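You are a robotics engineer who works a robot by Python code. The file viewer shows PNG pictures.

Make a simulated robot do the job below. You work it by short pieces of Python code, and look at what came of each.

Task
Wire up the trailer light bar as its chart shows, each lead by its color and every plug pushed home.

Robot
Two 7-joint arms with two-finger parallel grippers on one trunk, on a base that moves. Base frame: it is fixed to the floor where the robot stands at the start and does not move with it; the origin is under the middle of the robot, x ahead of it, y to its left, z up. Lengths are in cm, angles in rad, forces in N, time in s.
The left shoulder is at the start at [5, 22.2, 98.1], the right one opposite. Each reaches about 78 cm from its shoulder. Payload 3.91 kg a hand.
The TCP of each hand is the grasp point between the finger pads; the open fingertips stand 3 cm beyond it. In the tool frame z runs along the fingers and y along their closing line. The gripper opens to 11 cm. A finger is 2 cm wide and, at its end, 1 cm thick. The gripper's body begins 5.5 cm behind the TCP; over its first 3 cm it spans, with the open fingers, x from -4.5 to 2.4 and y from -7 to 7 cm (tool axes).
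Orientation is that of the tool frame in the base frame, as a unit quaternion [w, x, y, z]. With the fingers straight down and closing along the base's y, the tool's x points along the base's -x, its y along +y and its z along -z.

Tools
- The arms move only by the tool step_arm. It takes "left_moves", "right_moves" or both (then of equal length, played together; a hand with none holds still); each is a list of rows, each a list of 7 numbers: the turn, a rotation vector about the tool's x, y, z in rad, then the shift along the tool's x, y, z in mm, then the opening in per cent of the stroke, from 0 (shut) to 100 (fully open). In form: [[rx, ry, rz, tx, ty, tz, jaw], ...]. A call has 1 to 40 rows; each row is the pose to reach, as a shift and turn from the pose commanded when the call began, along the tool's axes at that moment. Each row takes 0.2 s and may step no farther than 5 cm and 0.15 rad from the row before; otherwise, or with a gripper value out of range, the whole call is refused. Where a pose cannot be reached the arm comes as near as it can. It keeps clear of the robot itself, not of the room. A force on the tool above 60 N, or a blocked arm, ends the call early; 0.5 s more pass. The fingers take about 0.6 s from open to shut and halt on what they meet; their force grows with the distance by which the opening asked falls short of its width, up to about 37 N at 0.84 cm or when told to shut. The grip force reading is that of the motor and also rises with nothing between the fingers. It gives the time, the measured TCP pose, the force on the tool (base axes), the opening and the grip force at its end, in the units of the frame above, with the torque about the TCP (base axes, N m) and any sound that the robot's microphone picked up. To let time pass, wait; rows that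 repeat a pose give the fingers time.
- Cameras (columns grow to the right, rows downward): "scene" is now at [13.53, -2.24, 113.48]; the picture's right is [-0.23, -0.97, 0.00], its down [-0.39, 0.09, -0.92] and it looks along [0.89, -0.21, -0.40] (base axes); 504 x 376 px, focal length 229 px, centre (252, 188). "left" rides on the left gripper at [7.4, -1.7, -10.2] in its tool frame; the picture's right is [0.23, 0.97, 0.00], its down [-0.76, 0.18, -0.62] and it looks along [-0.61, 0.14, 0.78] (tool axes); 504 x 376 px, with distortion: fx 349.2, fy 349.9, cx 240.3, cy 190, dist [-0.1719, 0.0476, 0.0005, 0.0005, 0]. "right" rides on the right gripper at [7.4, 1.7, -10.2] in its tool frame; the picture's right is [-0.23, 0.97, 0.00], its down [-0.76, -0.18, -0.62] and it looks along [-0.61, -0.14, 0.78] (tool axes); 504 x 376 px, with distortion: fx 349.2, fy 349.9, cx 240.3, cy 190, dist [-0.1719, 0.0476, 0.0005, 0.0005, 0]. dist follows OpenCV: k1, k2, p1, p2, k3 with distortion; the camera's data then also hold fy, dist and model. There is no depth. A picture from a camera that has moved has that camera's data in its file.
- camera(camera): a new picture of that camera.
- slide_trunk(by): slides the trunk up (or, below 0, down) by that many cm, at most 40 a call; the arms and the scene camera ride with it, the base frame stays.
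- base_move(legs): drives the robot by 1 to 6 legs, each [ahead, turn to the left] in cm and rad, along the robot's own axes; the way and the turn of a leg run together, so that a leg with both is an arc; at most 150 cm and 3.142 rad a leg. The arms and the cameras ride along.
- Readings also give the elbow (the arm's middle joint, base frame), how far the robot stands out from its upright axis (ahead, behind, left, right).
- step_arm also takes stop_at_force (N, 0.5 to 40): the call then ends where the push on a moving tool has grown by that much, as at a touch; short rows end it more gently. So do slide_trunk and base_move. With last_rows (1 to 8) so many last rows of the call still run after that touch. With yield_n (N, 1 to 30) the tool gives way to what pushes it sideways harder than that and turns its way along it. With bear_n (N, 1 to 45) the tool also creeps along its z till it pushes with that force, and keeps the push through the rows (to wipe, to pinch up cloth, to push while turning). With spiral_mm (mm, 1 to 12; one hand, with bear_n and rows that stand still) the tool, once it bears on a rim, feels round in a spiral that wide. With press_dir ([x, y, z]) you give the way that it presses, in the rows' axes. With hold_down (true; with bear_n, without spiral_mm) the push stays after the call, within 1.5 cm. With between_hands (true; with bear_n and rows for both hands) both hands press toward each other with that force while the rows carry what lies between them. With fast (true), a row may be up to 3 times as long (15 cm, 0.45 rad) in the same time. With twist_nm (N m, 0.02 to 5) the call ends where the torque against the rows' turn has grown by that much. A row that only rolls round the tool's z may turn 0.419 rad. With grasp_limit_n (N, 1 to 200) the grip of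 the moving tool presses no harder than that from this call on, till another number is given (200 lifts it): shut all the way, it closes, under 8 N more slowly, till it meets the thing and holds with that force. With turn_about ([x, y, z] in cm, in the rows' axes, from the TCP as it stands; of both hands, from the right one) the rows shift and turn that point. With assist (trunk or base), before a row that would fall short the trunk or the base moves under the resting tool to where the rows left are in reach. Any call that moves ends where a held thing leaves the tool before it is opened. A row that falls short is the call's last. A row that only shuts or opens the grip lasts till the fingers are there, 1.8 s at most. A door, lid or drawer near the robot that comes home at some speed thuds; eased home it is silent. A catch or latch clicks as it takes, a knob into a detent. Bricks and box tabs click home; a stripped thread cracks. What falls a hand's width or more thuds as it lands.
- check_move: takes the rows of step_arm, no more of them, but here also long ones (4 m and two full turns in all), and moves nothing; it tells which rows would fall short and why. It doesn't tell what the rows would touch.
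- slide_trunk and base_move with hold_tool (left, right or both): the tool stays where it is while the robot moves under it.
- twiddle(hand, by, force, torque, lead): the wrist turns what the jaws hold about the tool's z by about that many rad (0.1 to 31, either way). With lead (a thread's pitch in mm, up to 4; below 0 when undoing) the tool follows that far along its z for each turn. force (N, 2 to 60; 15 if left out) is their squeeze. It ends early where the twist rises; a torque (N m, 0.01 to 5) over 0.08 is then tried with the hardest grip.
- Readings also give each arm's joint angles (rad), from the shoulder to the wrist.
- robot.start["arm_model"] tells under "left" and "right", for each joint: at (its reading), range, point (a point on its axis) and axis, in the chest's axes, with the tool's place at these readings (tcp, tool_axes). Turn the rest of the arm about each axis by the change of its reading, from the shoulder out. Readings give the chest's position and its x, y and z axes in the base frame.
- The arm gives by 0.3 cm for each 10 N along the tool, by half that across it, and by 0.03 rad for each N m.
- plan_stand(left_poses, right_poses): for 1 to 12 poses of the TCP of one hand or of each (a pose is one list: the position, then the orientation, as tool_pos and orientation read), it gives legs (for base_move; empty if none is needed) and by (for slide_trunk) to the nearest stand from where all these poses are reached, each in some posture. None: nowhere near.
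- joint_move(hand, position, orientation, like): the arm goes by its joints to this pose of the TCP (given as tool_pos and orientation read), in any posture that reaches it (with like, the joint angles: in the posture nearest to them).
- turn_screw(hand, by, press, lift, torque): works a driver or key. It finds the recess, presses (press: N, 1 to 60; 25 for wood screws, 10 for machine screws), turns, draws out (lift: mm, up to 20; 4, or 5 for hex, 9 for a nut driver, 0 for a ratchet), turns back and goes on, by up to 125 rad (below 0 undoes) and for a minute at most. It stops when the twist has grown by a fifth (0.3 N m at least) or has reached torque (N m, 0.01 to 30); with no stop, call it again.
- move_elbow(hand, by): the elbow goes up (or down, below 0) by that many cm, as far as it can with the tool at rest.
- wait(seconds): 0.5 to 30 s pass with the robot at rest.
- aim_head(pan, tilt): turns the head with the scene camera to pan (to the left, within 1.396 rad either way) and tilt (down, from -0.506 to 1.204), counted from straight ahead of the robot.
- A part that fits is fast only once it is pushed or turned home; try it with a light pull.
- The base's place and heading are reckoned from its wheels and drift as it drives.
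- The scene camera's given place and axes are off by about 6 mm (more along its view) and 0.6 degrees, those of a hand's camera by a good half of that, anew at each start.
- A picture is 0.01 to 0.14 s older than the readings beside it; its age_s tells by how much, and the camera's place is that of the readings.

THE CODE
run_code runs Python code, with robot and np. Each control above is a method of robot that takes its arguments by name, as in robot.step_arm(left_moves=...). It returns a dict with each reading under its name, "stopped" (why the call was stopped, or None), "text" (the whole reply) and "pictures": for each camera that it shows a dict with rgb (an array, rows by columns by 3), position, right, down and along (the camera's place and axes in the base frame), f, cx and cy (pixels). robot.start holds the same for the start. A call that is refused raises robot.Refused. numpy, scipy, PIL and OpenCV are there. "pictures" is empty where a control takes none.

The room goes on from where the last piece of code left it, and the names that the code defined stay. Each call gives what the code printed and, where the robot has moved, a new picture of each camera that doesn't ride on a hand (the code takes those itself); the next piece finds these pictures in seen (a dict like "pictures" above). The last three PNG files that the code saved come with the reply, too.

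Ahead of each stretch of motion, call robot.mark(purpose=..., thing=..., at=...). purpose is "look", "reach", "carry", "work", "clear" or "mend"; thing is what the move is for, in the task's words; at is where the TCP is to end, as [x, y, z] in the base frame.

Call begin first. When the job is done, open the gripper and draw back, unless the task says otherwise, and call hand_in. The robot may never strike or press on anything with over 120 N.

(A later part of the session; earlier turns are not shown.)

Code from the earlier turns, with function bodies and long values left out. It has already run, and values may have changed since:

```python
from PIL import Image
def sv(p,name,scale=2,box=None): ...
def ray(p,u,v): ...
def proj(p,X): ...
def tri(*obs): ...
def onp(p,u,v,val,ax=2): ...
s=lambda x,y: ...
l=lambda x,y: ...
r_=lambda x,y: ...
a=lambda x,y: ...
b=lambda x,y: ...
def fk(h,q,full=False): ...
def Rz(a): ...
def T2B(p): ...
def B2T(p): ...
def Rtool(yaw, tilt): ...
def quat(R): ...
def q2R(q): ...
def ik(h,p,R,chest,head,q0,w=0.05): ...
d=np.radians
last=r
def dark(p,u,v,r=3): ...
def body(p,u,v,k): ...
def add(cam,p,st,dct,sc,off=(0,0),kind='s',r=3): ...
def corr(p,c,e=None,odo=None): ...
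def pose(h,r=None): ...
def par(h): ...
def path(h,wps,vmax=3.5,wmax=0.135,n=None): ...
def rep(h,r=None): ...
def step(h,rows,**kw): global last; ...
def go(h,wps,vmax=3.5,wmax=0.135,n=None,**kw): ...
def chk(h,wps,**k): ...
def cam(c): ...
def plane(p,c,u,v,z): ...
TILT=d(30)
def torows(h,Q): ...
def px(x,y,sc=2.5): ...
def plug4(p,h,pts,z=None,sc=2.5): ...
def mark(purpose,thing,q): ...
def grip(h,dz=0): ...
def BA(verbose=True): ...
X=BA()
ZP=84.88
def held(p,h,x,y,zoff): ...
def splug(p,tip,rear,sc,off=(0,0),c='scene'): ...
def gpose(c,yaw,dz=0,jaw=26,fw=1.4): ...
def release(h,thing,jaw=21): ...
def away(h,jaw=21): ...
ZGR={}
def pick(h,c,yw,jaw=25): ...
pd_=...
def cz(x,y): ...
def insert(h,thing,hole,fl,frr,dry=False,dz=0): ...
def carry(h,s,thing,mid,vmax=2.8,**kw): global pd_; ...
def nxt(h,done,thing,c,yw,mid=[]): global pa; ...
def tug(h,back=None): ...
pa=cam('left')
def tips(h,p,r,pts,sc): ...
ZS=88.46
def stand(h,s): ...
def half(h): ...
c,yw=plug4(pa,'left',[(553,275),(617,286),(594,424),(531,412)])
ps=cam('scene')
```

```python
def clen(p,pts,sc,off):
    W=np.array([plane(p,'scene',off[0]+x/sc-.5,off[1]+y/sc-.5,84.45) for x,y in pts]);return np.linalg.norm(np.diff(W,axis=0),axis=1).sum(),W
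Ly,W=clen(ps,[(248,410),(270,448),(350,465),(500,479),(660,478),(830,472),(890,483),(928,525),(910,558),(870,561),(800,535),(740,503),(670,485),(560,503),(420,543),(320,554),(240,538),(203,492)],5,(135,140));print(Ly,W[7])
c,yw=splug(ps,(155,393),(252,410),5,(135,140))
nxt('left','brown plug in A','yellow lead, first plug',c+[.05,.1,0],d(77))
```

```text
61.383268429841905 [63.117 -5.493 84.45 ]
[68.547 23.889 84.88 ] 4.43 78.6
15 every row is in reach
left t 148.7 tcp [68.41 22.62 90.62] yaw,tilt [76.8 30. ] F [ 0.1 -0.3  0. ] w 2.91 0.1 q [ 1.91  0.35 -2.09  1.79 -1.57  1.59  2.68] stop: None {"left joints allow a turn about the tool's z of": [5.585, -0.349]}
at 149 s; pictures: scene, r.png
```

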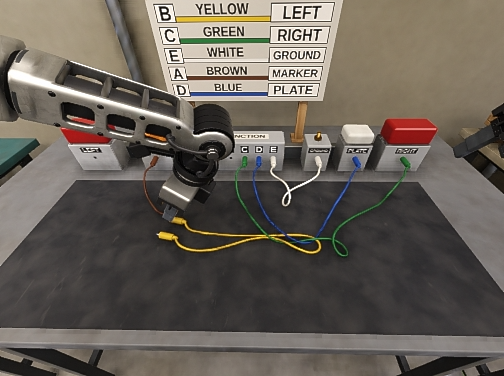

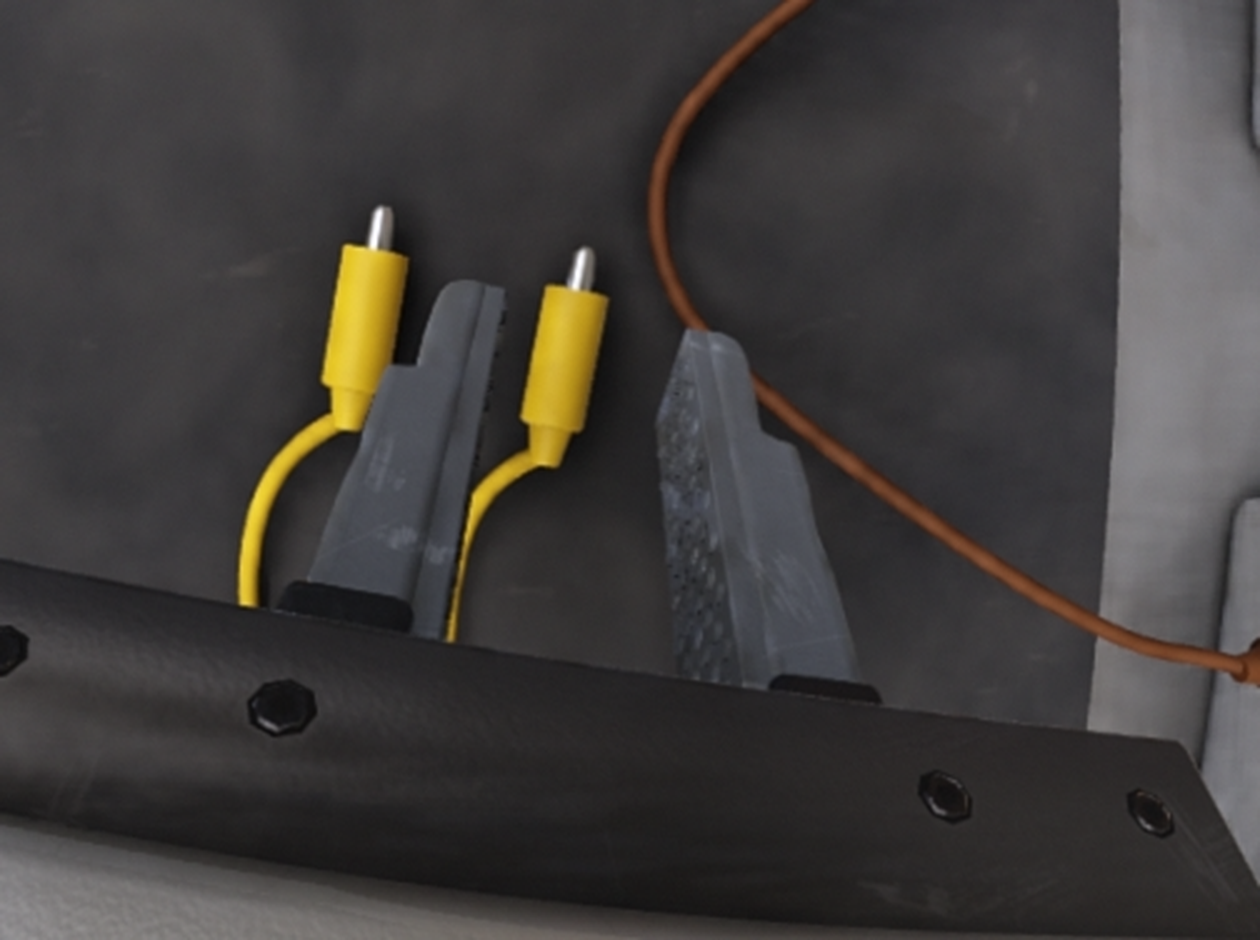

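```python
c,yw=plug4(pa,'left',[(545,284),(610,297),(583,432),(519,419)])
cy1,ywy1=plug4(pa,'left',[(343,243),(409,256),(386,394),(320,381)])
if pick('left',c,yw,jaw=21):
    carry('left','B','yellow plug to B',[[72,16,91.8,d(35),TILT,0]],vmax=2.4)
```

```text
centre [68.706 24.037 84.88 ] len 2.83 yaw 77.0 dia 1.36
centre [64.66  24.987 84.88 ] len 2.83 yaw 77.5 dia 1.35
left t 150.4 tcp [68.6  22.65 87.26] yaw,tilt [76.8 30.2] F [-0.   1.2  0.6] w 2.33 0.0 q [ 1.84  0.33 -2.12  1.77 -1.62  1.55  2.71] stop: None {"left joints allow a turn about the tool's z of": [5.585, -0.349]}
left t 150.9 tcp [68.56 22.64 87.27] yaw,tilt [76.8 30.2] F [-0.6 -0.3  3.7] w 1.13 36.8 q [ 1.84  0.33 -2.12  1.77 -1.62  1.55  2.71] stop: None {"left joints allow a turn about the tool's z of": [5.585, -0.349]}
left t 154.3 tcp [80.7  13.75 90.86] yaw,tilt [ 0.2 29.7] F [-2.5  1.5 -0.8] w 1.13 37.1 q [ 1.85  0.32 -2.05  1.56 -1.83  1.02  1.36] stop: None {"left joints allow a turn about the tool's z of": [4.363, -1.745]}
at 154 s; pictures: scene, r.png
```

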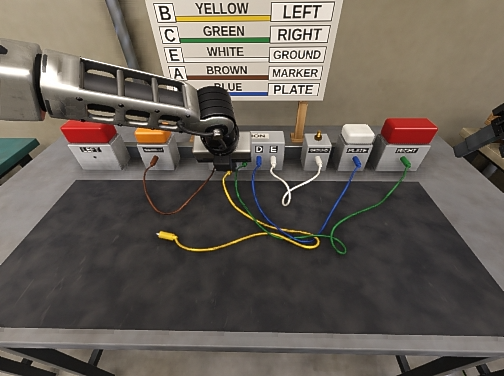

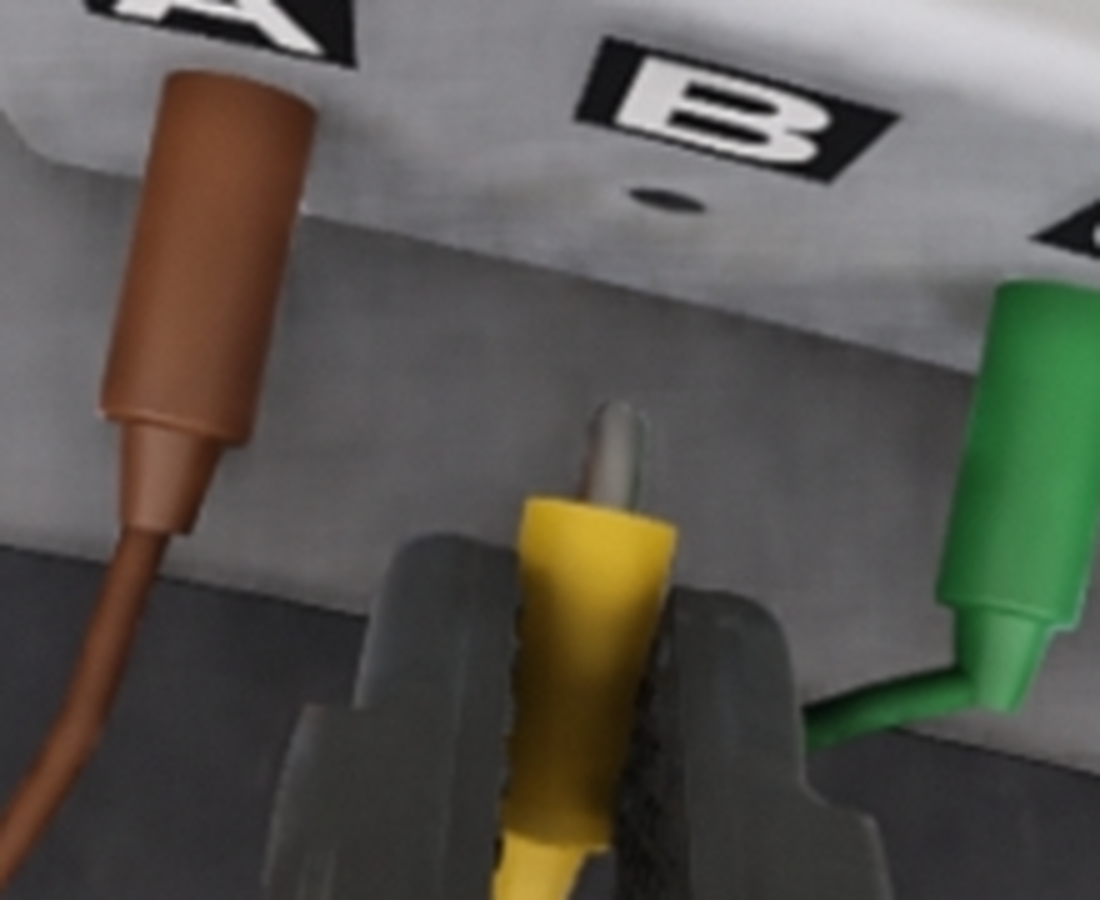

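```python
Fs=[B2T(robot.camera(camera='left')['left_wrist_force']) for i in range(4)];print(np.array(Fs),np.mean(Fs,0))
sv(pd_,'r.png',2.5)
ps=cam('scene');sv(ps,'s.png',10,(195,140,295,230))
print([plane(pd_,'left',*cz(*q),88.2) for q in [(970,688),(890,700),(808,730)]])
```

```text
Traceback (most recent call last):
  File "code40", line 2, in <module>
    Fs=[B2T(robot.camera(camera='left')['left_wrist_force']) for i in range(4)];print(np.array(Fs),np.mean(Fs,0))
            ~~~~~~~~~~~~~~~~~~~~~~~~~~~^^^^^^^^^^^^^^^^^^^^
KeyError: 'left_wrist_force'
at 154 s; pictures: none, as the robot has not moved
```

```python
sv(pd_,'r.png',2.5)
ps=cam('scene');sv(ps,'s.png',10,(195,140,295,230))
print([plane(pd_,'left',*cz(*q),88.2) for q in [(970,688),(890,700),(808,730)]],B2T(last['left_wrist_torque']))
```

```text
[array([82.911,  9.913, 88.2  ]), array([82.651, 10.617, 88.2  ]), array([82.238, 11.292, 88.2  ])] [0.011 0.034 0.02 ]
at 154 s; pictures: r.png, s.png
```

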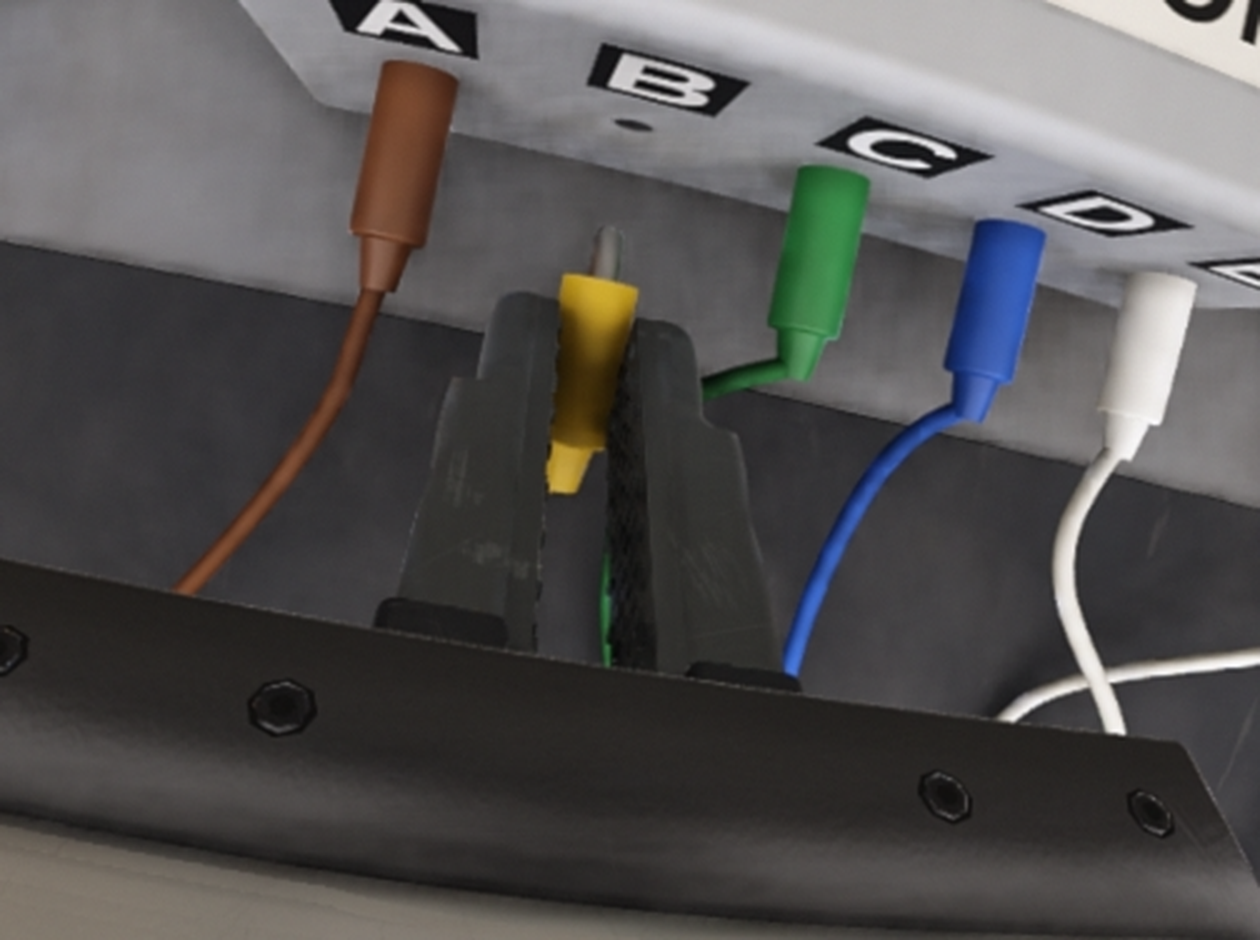

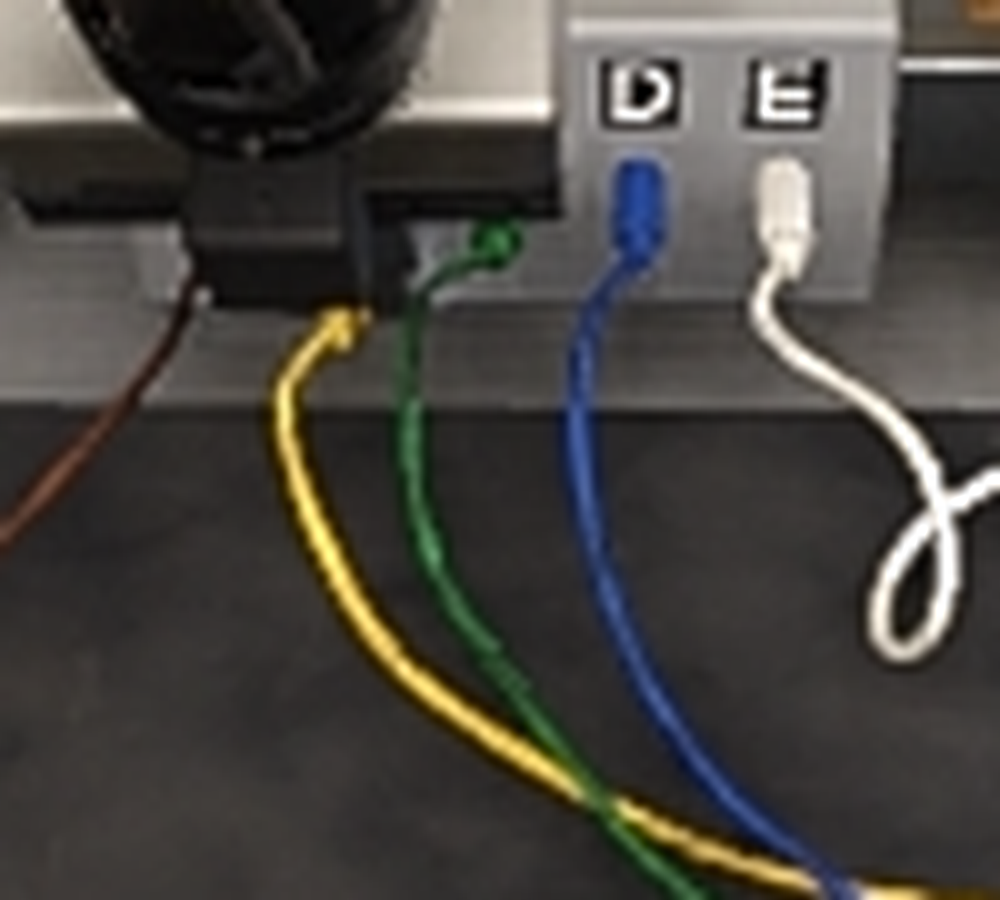

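```python
ok=insert('left','yellow plug into B',(667,200),(526,497),(679,527),dz=0.02)
ps=cam('scene');sv(ps,'s.png',5,(135,140,365,275))
```

```text
hole [86.359 13.513 88.46 ] front [83.683 13.5   88.47 ]
corr [ 1.426  0.024  0.01  -0.004  0.006  0.   ]
left t 157.5 tcp [83.48 13.62 90.89] yaw,tilt [-0.1 29.2] F [-17.    2.7   4.8] w 1.13 36.9 q [ 1.81  0.27 -2.03  1.4  -1.77  1.01  1.23] stop: None {"left joints allow a turn about the tool's z of": [4.189, -1.745], 'heard': 'snap'}
moved 2.779628189301391 gap 2.6760197310530174
left t 158.6 tcp [83.42 13.65 90.84] yaw,tilt [-0.1 30.4] F [ 3.  -0.8 -0.9] w 1.13 37.2 q [ 1.83  0.28 -2.05  1.44 -1.79  0.99  1.28] stop: None {'left_mean force': [2.06, -1.24, -0.18], 'right_mean force': [0.23, 0.14, -0.13], "left joints allow a turn about the tool's z of": [4.189, -1.745]}
at 159 s; pictures: scene, in.png, s.png
```

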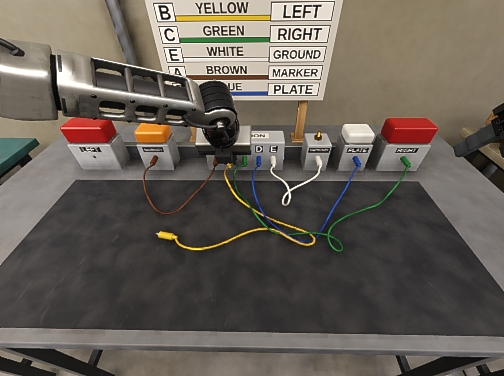

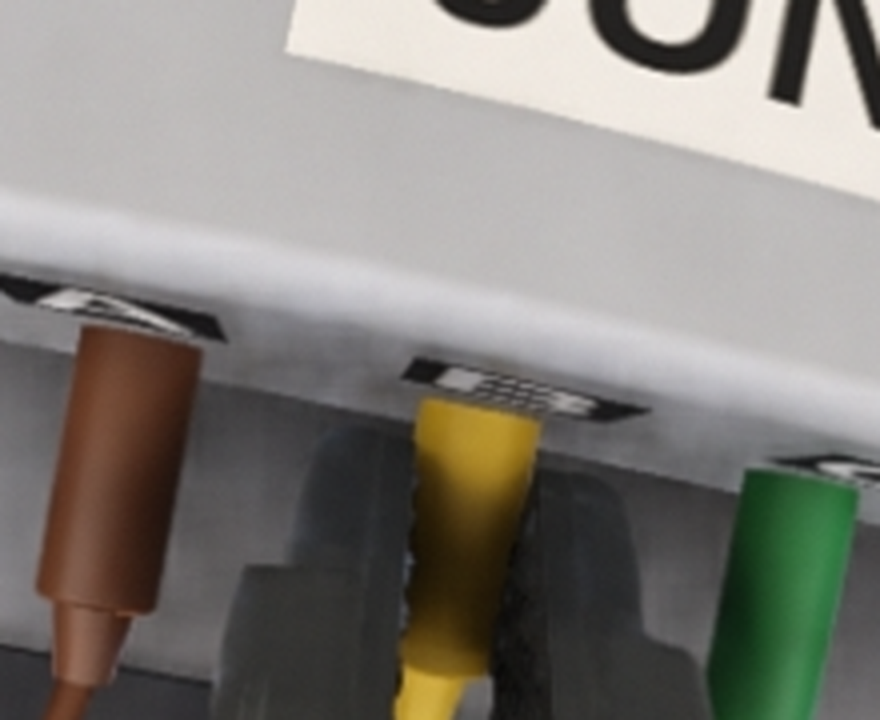

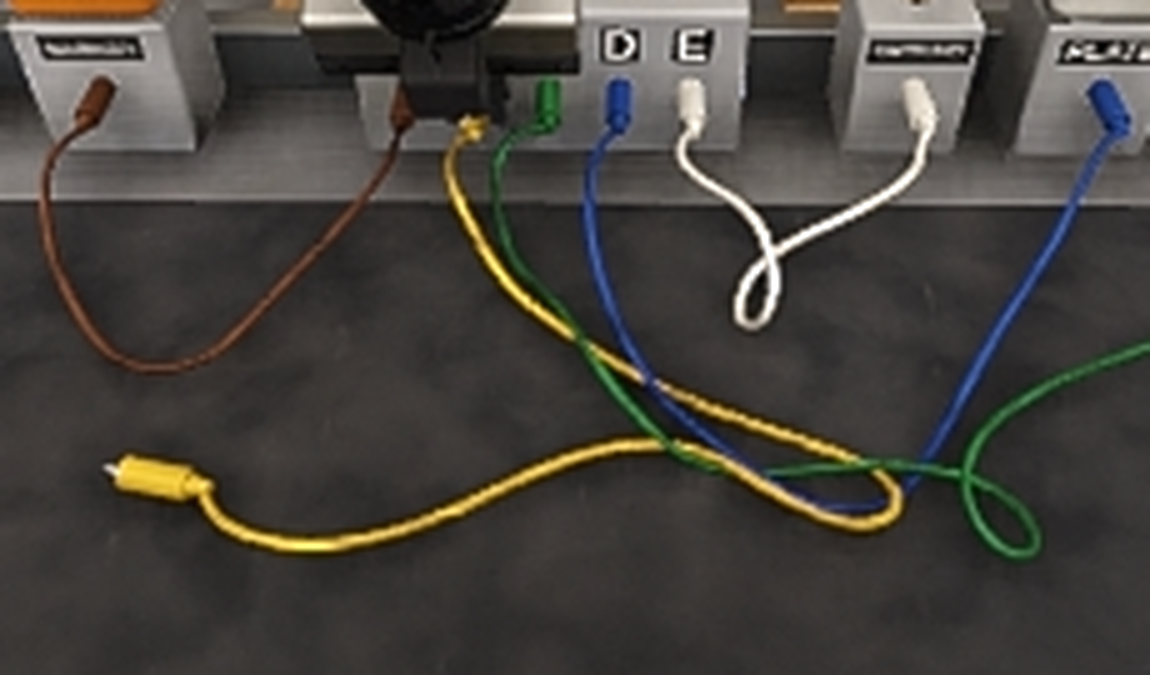

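```python
c,yw=splug(ps,(103,469),(208,488),5,(135,140))
nxt('left','yellow plug in B','yellow lead, second plug',c+[.1,.1,0],d(77.5))
```

```text
[64.571 24.773 84.88 ] 4.52 79.1
15 every row is in reach
left t 162.4 tcp [64.28 23.43 90.51] yaw,tilt [77.4 30.2] F [ 0.1  0.7 -0.5] w 2.91 0.0 q [ 1.96  0.39 -2.11  1.96 -1.55  1.58  2.8 ] stop: None {"left joints allow a turn about the tool's z of": [5.76, -0.175]}
at 162 s; pictures: scene, r.png
```

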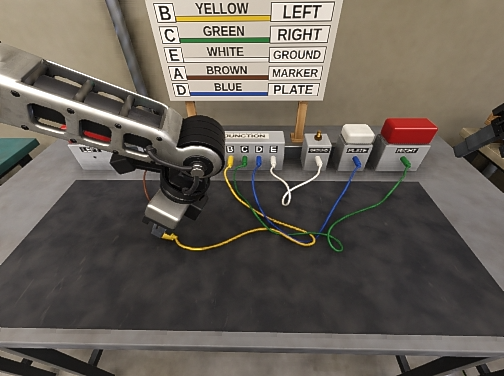

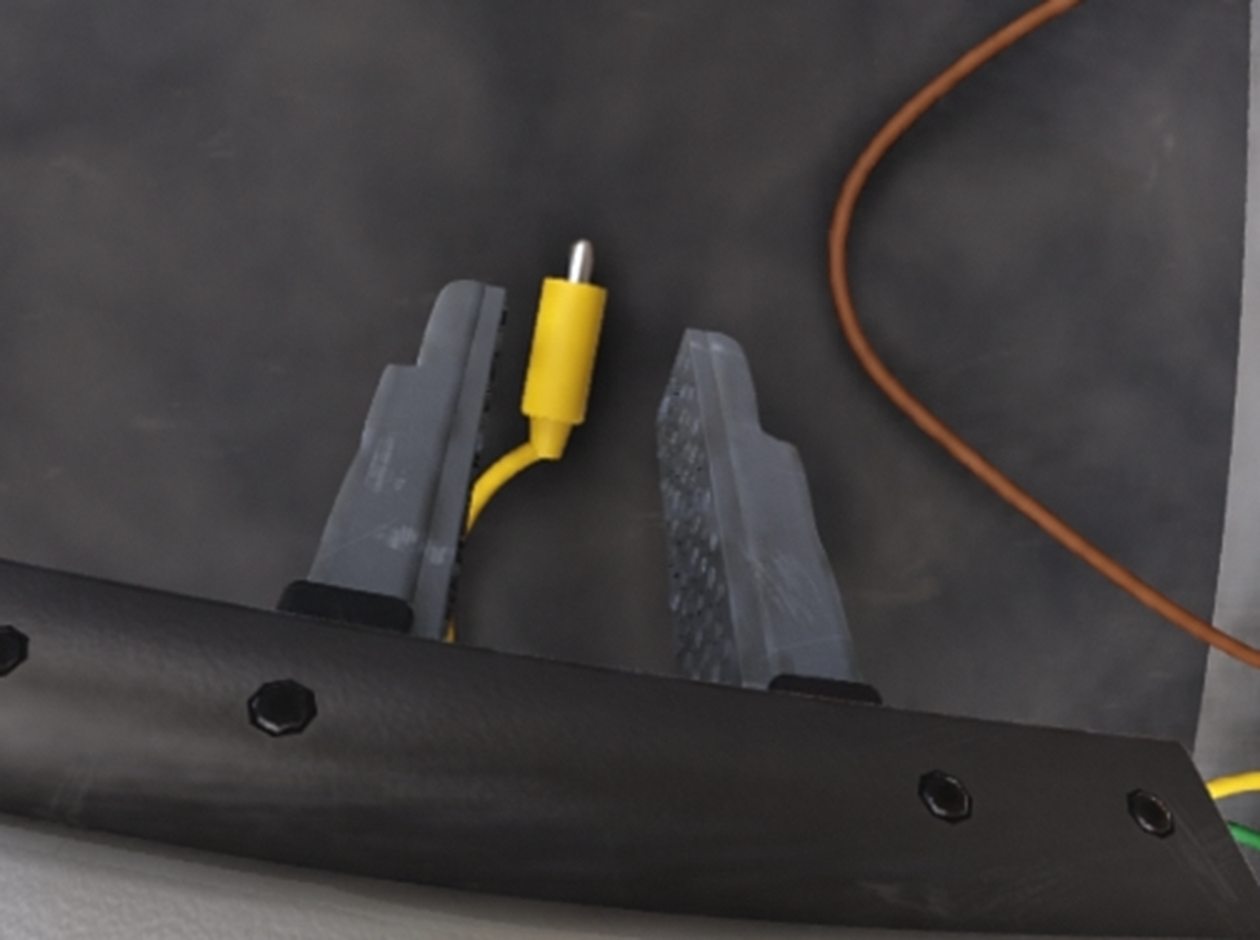

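```python
c,yw=plug4(pa,'left',[(544,277),(608,290),(583,424),(521,412)])
if pick('left',c,yw,jaw=23):
    carry('left','LEFT','yellow plug to LEFT',[[71,41,92,d(32),TILT,0]],vmax=2.2,stop_at_force=5)
    ps=cam('scene');sv(ps,'s.png',4,(110,130,430,275))
```

```text
centre [64.593 24.991 84.88 ] len 2.82 yaw 78.6 dia 1.35
left t 164.2 tcp [64.48 23.7  87.32] yaw,tilt [78.7 29.9] F [ 0.1  1.4 -0.1] w 2.63 0.0 q [ 1.88  0.37 -2.15  1.93 -1.6   1.55  2.84] stop: None {"left joints allow a turn about the tool's z of": [5.76, -0.175]}
left t 165.0 tcp [64.13 23.61 87.46] yaw,tilt [78.7 30.1] F [ 0.5  0.1 -0.1] w 1.16 36.9 q [ 1.89  0.38 -2.15  1.94 -1.61  1.55  2.85] stop: None {"left joints allow a turn about the tool's z of": [5.76, -0.175]}
left t 179.1 tcp [81.11 48.9  90.87] yaw,tilt [-0.1 29.7] F [-0.1  0.3 -0.3] w 1.16 37.6 q [ 1.89  1.09 -2.12  1.45 -1.58  0.83  0.38] stop: None {"left joints allow a turn about the tool's z of": [3.316, -2.618]}
at 179 s; pictures: scene, r.png, s.png
```

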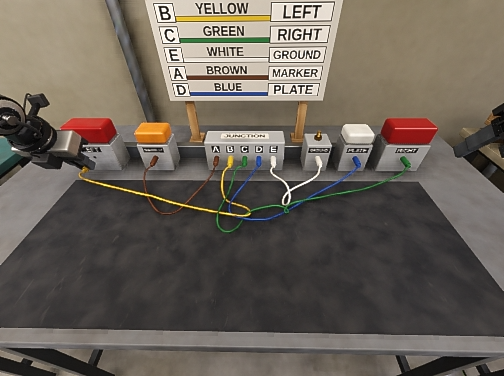

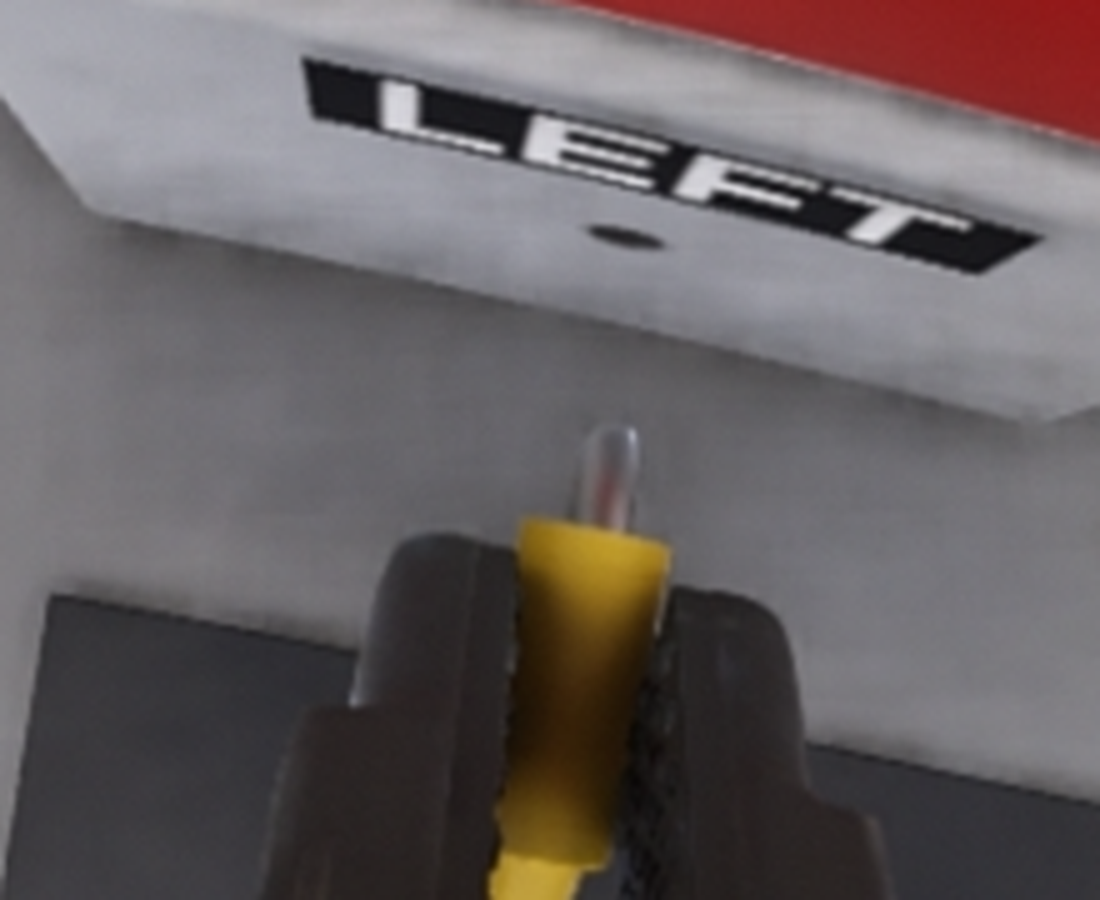

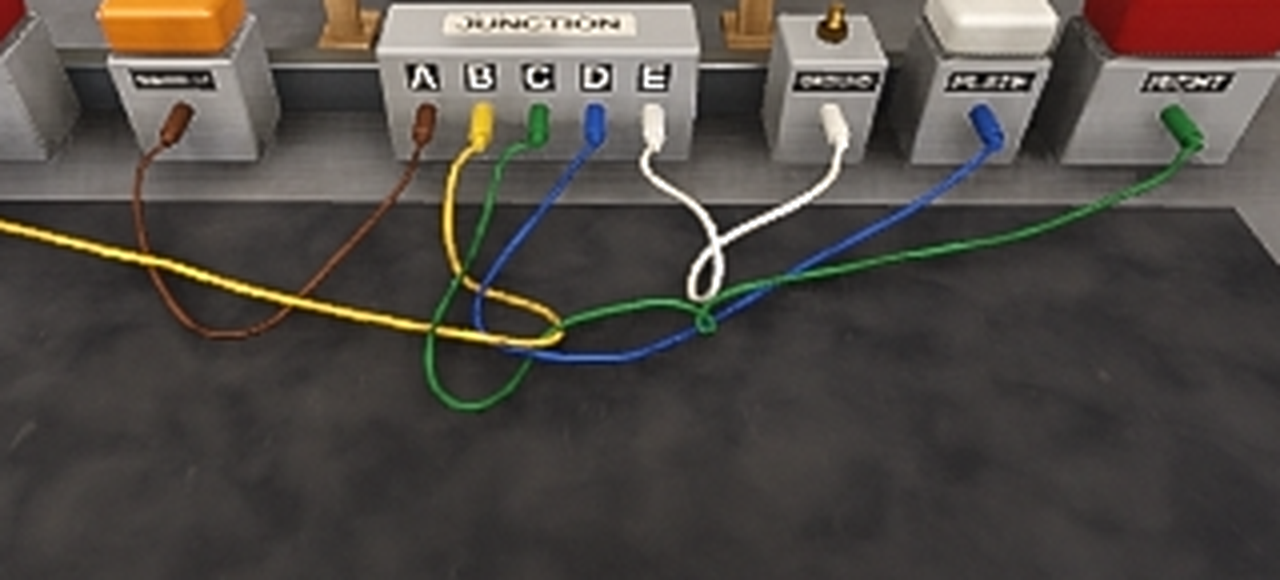

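```python
if insert('left','yellow plug into LEFT',(626,237),(522,516),(673,548),dz=half('left')) and B2T(last['left_mean force'])[0]>0.7:
    release('left','yellow plug in LEFT')
    park=[72,47,103,0,TILT,60]
    mark('clear','yellow plug in LEFT',park)
    go('left',[away('left'),park])
    ps=cam('scene');sv(ps,'s.png',4,(55,105,445,250))
    Image.fromarray(np.hstack([cam('left')['rgb'],cam('right')['rgb']]).astype(np.uint8)).resize((1764,658),Image.LANCZOS).save('lr.png')
```

```text
hole [86.366 49.086 88.46 ] front [83.869 48.804 88.29 ]
corr [1.248 0.275 0.085 0.003 0.005 0.   ]
left t 182.4 tcp [83.64 49.12 91.02] yaw,tilt [-0.2 28.9] F [-22.   -2.6   2.7] w 1.16 36.8 q [ 1.83  0.99 -2.08  1.29 -1.48  0.84  0.28] stop: None {"left joints allow a turn about the tool's z of": [3.142, -2.793], 'heard': 'snap'}
moved 2.527553250395016 gap 2.497603114984969
left t 183.5 tcp [83.71 49.11 91.01] yaw,tilt [-0.1 30.5] F [ 3.8 -1.  -0.5] w 1.16 37.3 q [ 1.84  1.02 -2.09  1.33 -1.52  0.82  0.31] stop: None {'left_mean force': [4.35, -0.86, -0.68], 'right_mean force': [0.01, 0.53, -0.16], "left joints allow a turn about the tool's z of": [3.316, -2.618]}
left t 186.6 tcp [ 71.93  46.96 103.  ] yaw,tilt [ 0.2 30.2] F [ 0.2 -0.7  1. ] w 6.55 0.0 q [ 2.19  1.36 -1.97  1.86 -1.63  1.26  0.49] stop: None {"left joints allow a turn about the tool's z of": [3.491, -2.443]}
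at 187 s; pictures: scene, in.png, s.png, lr.png
```

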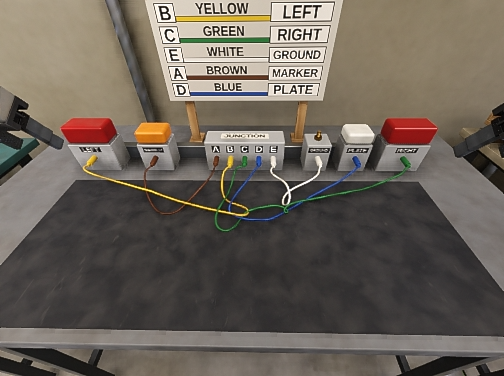

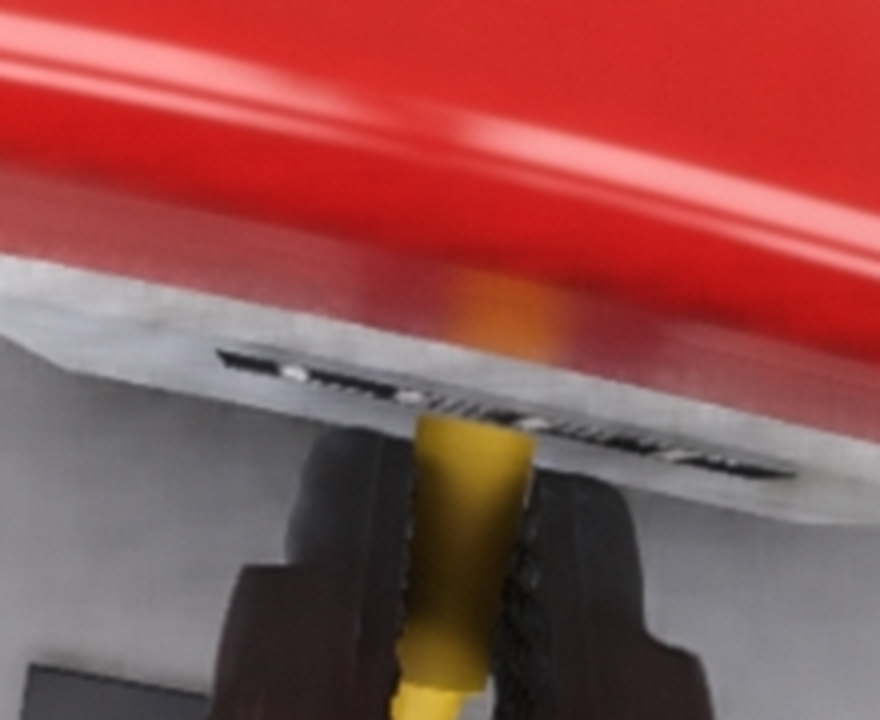

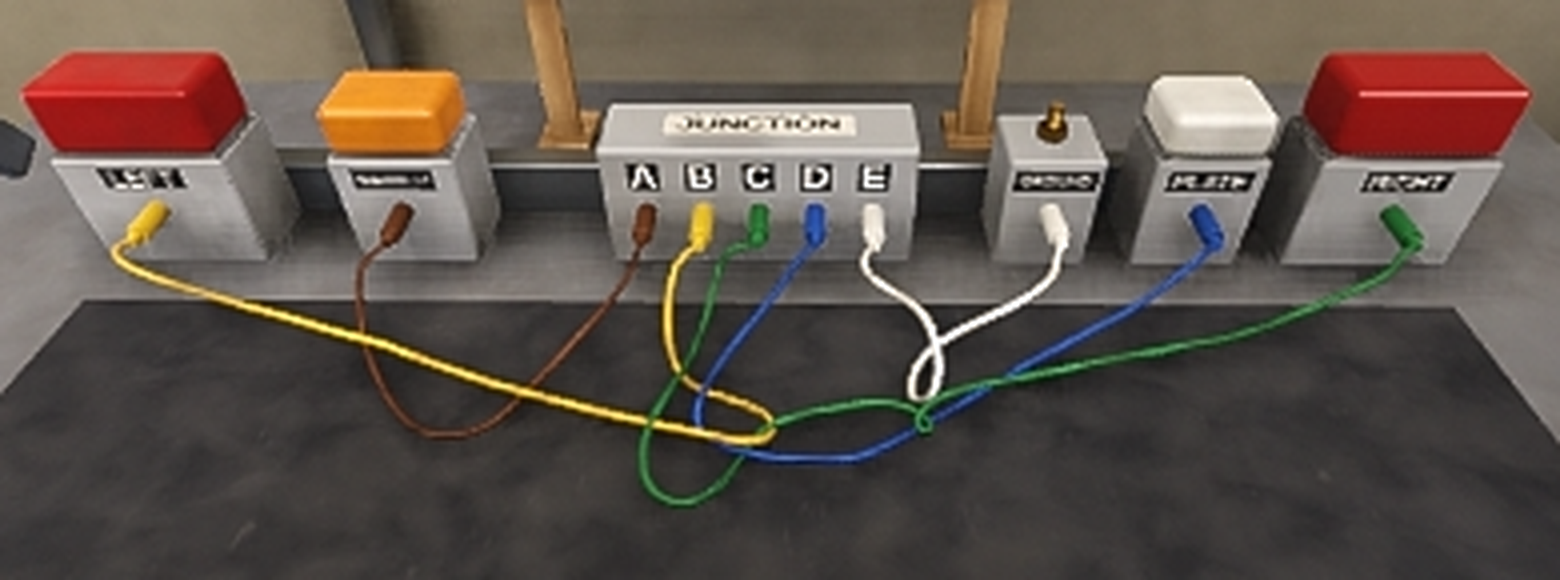

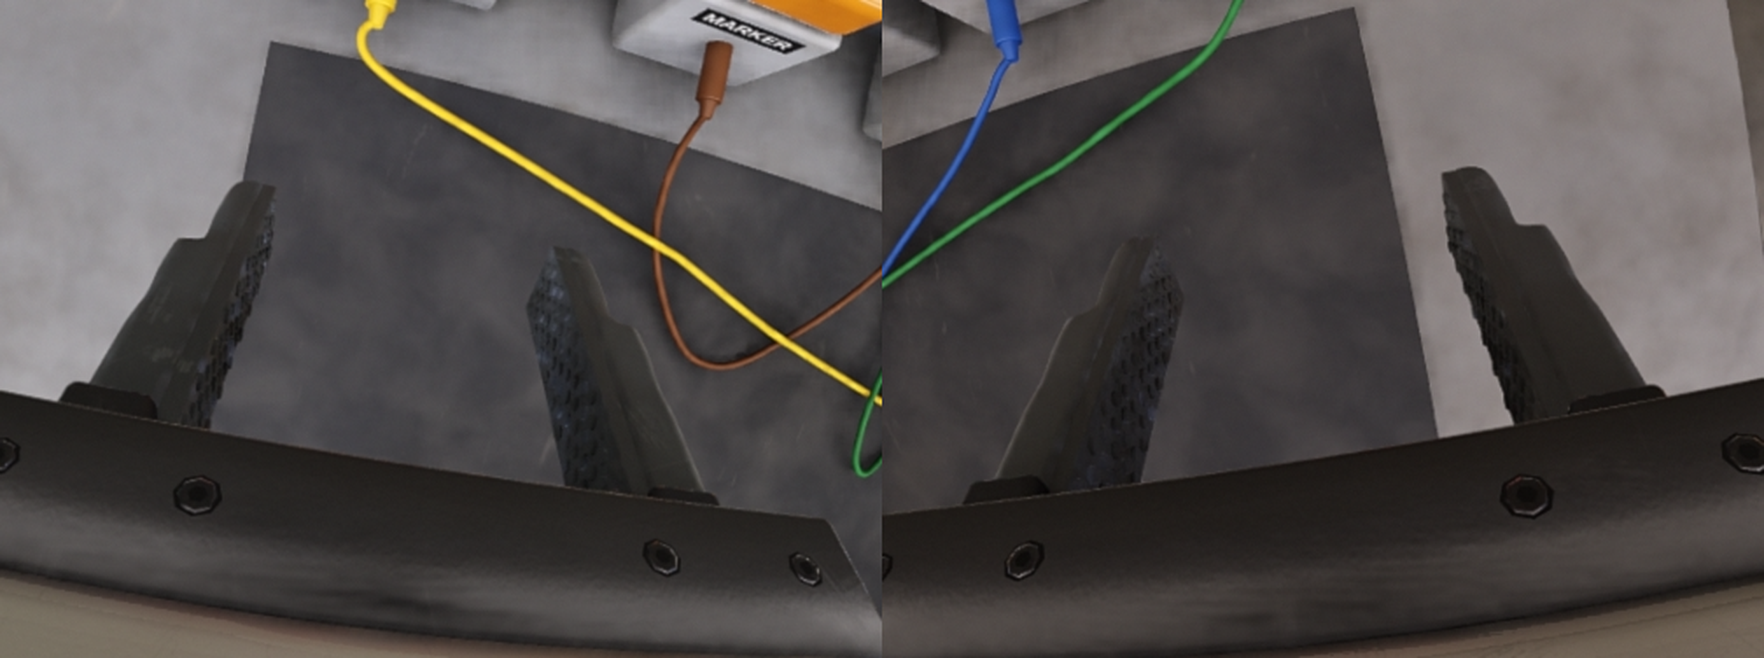

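Request:
hand_in()

```text
Handed in.
```

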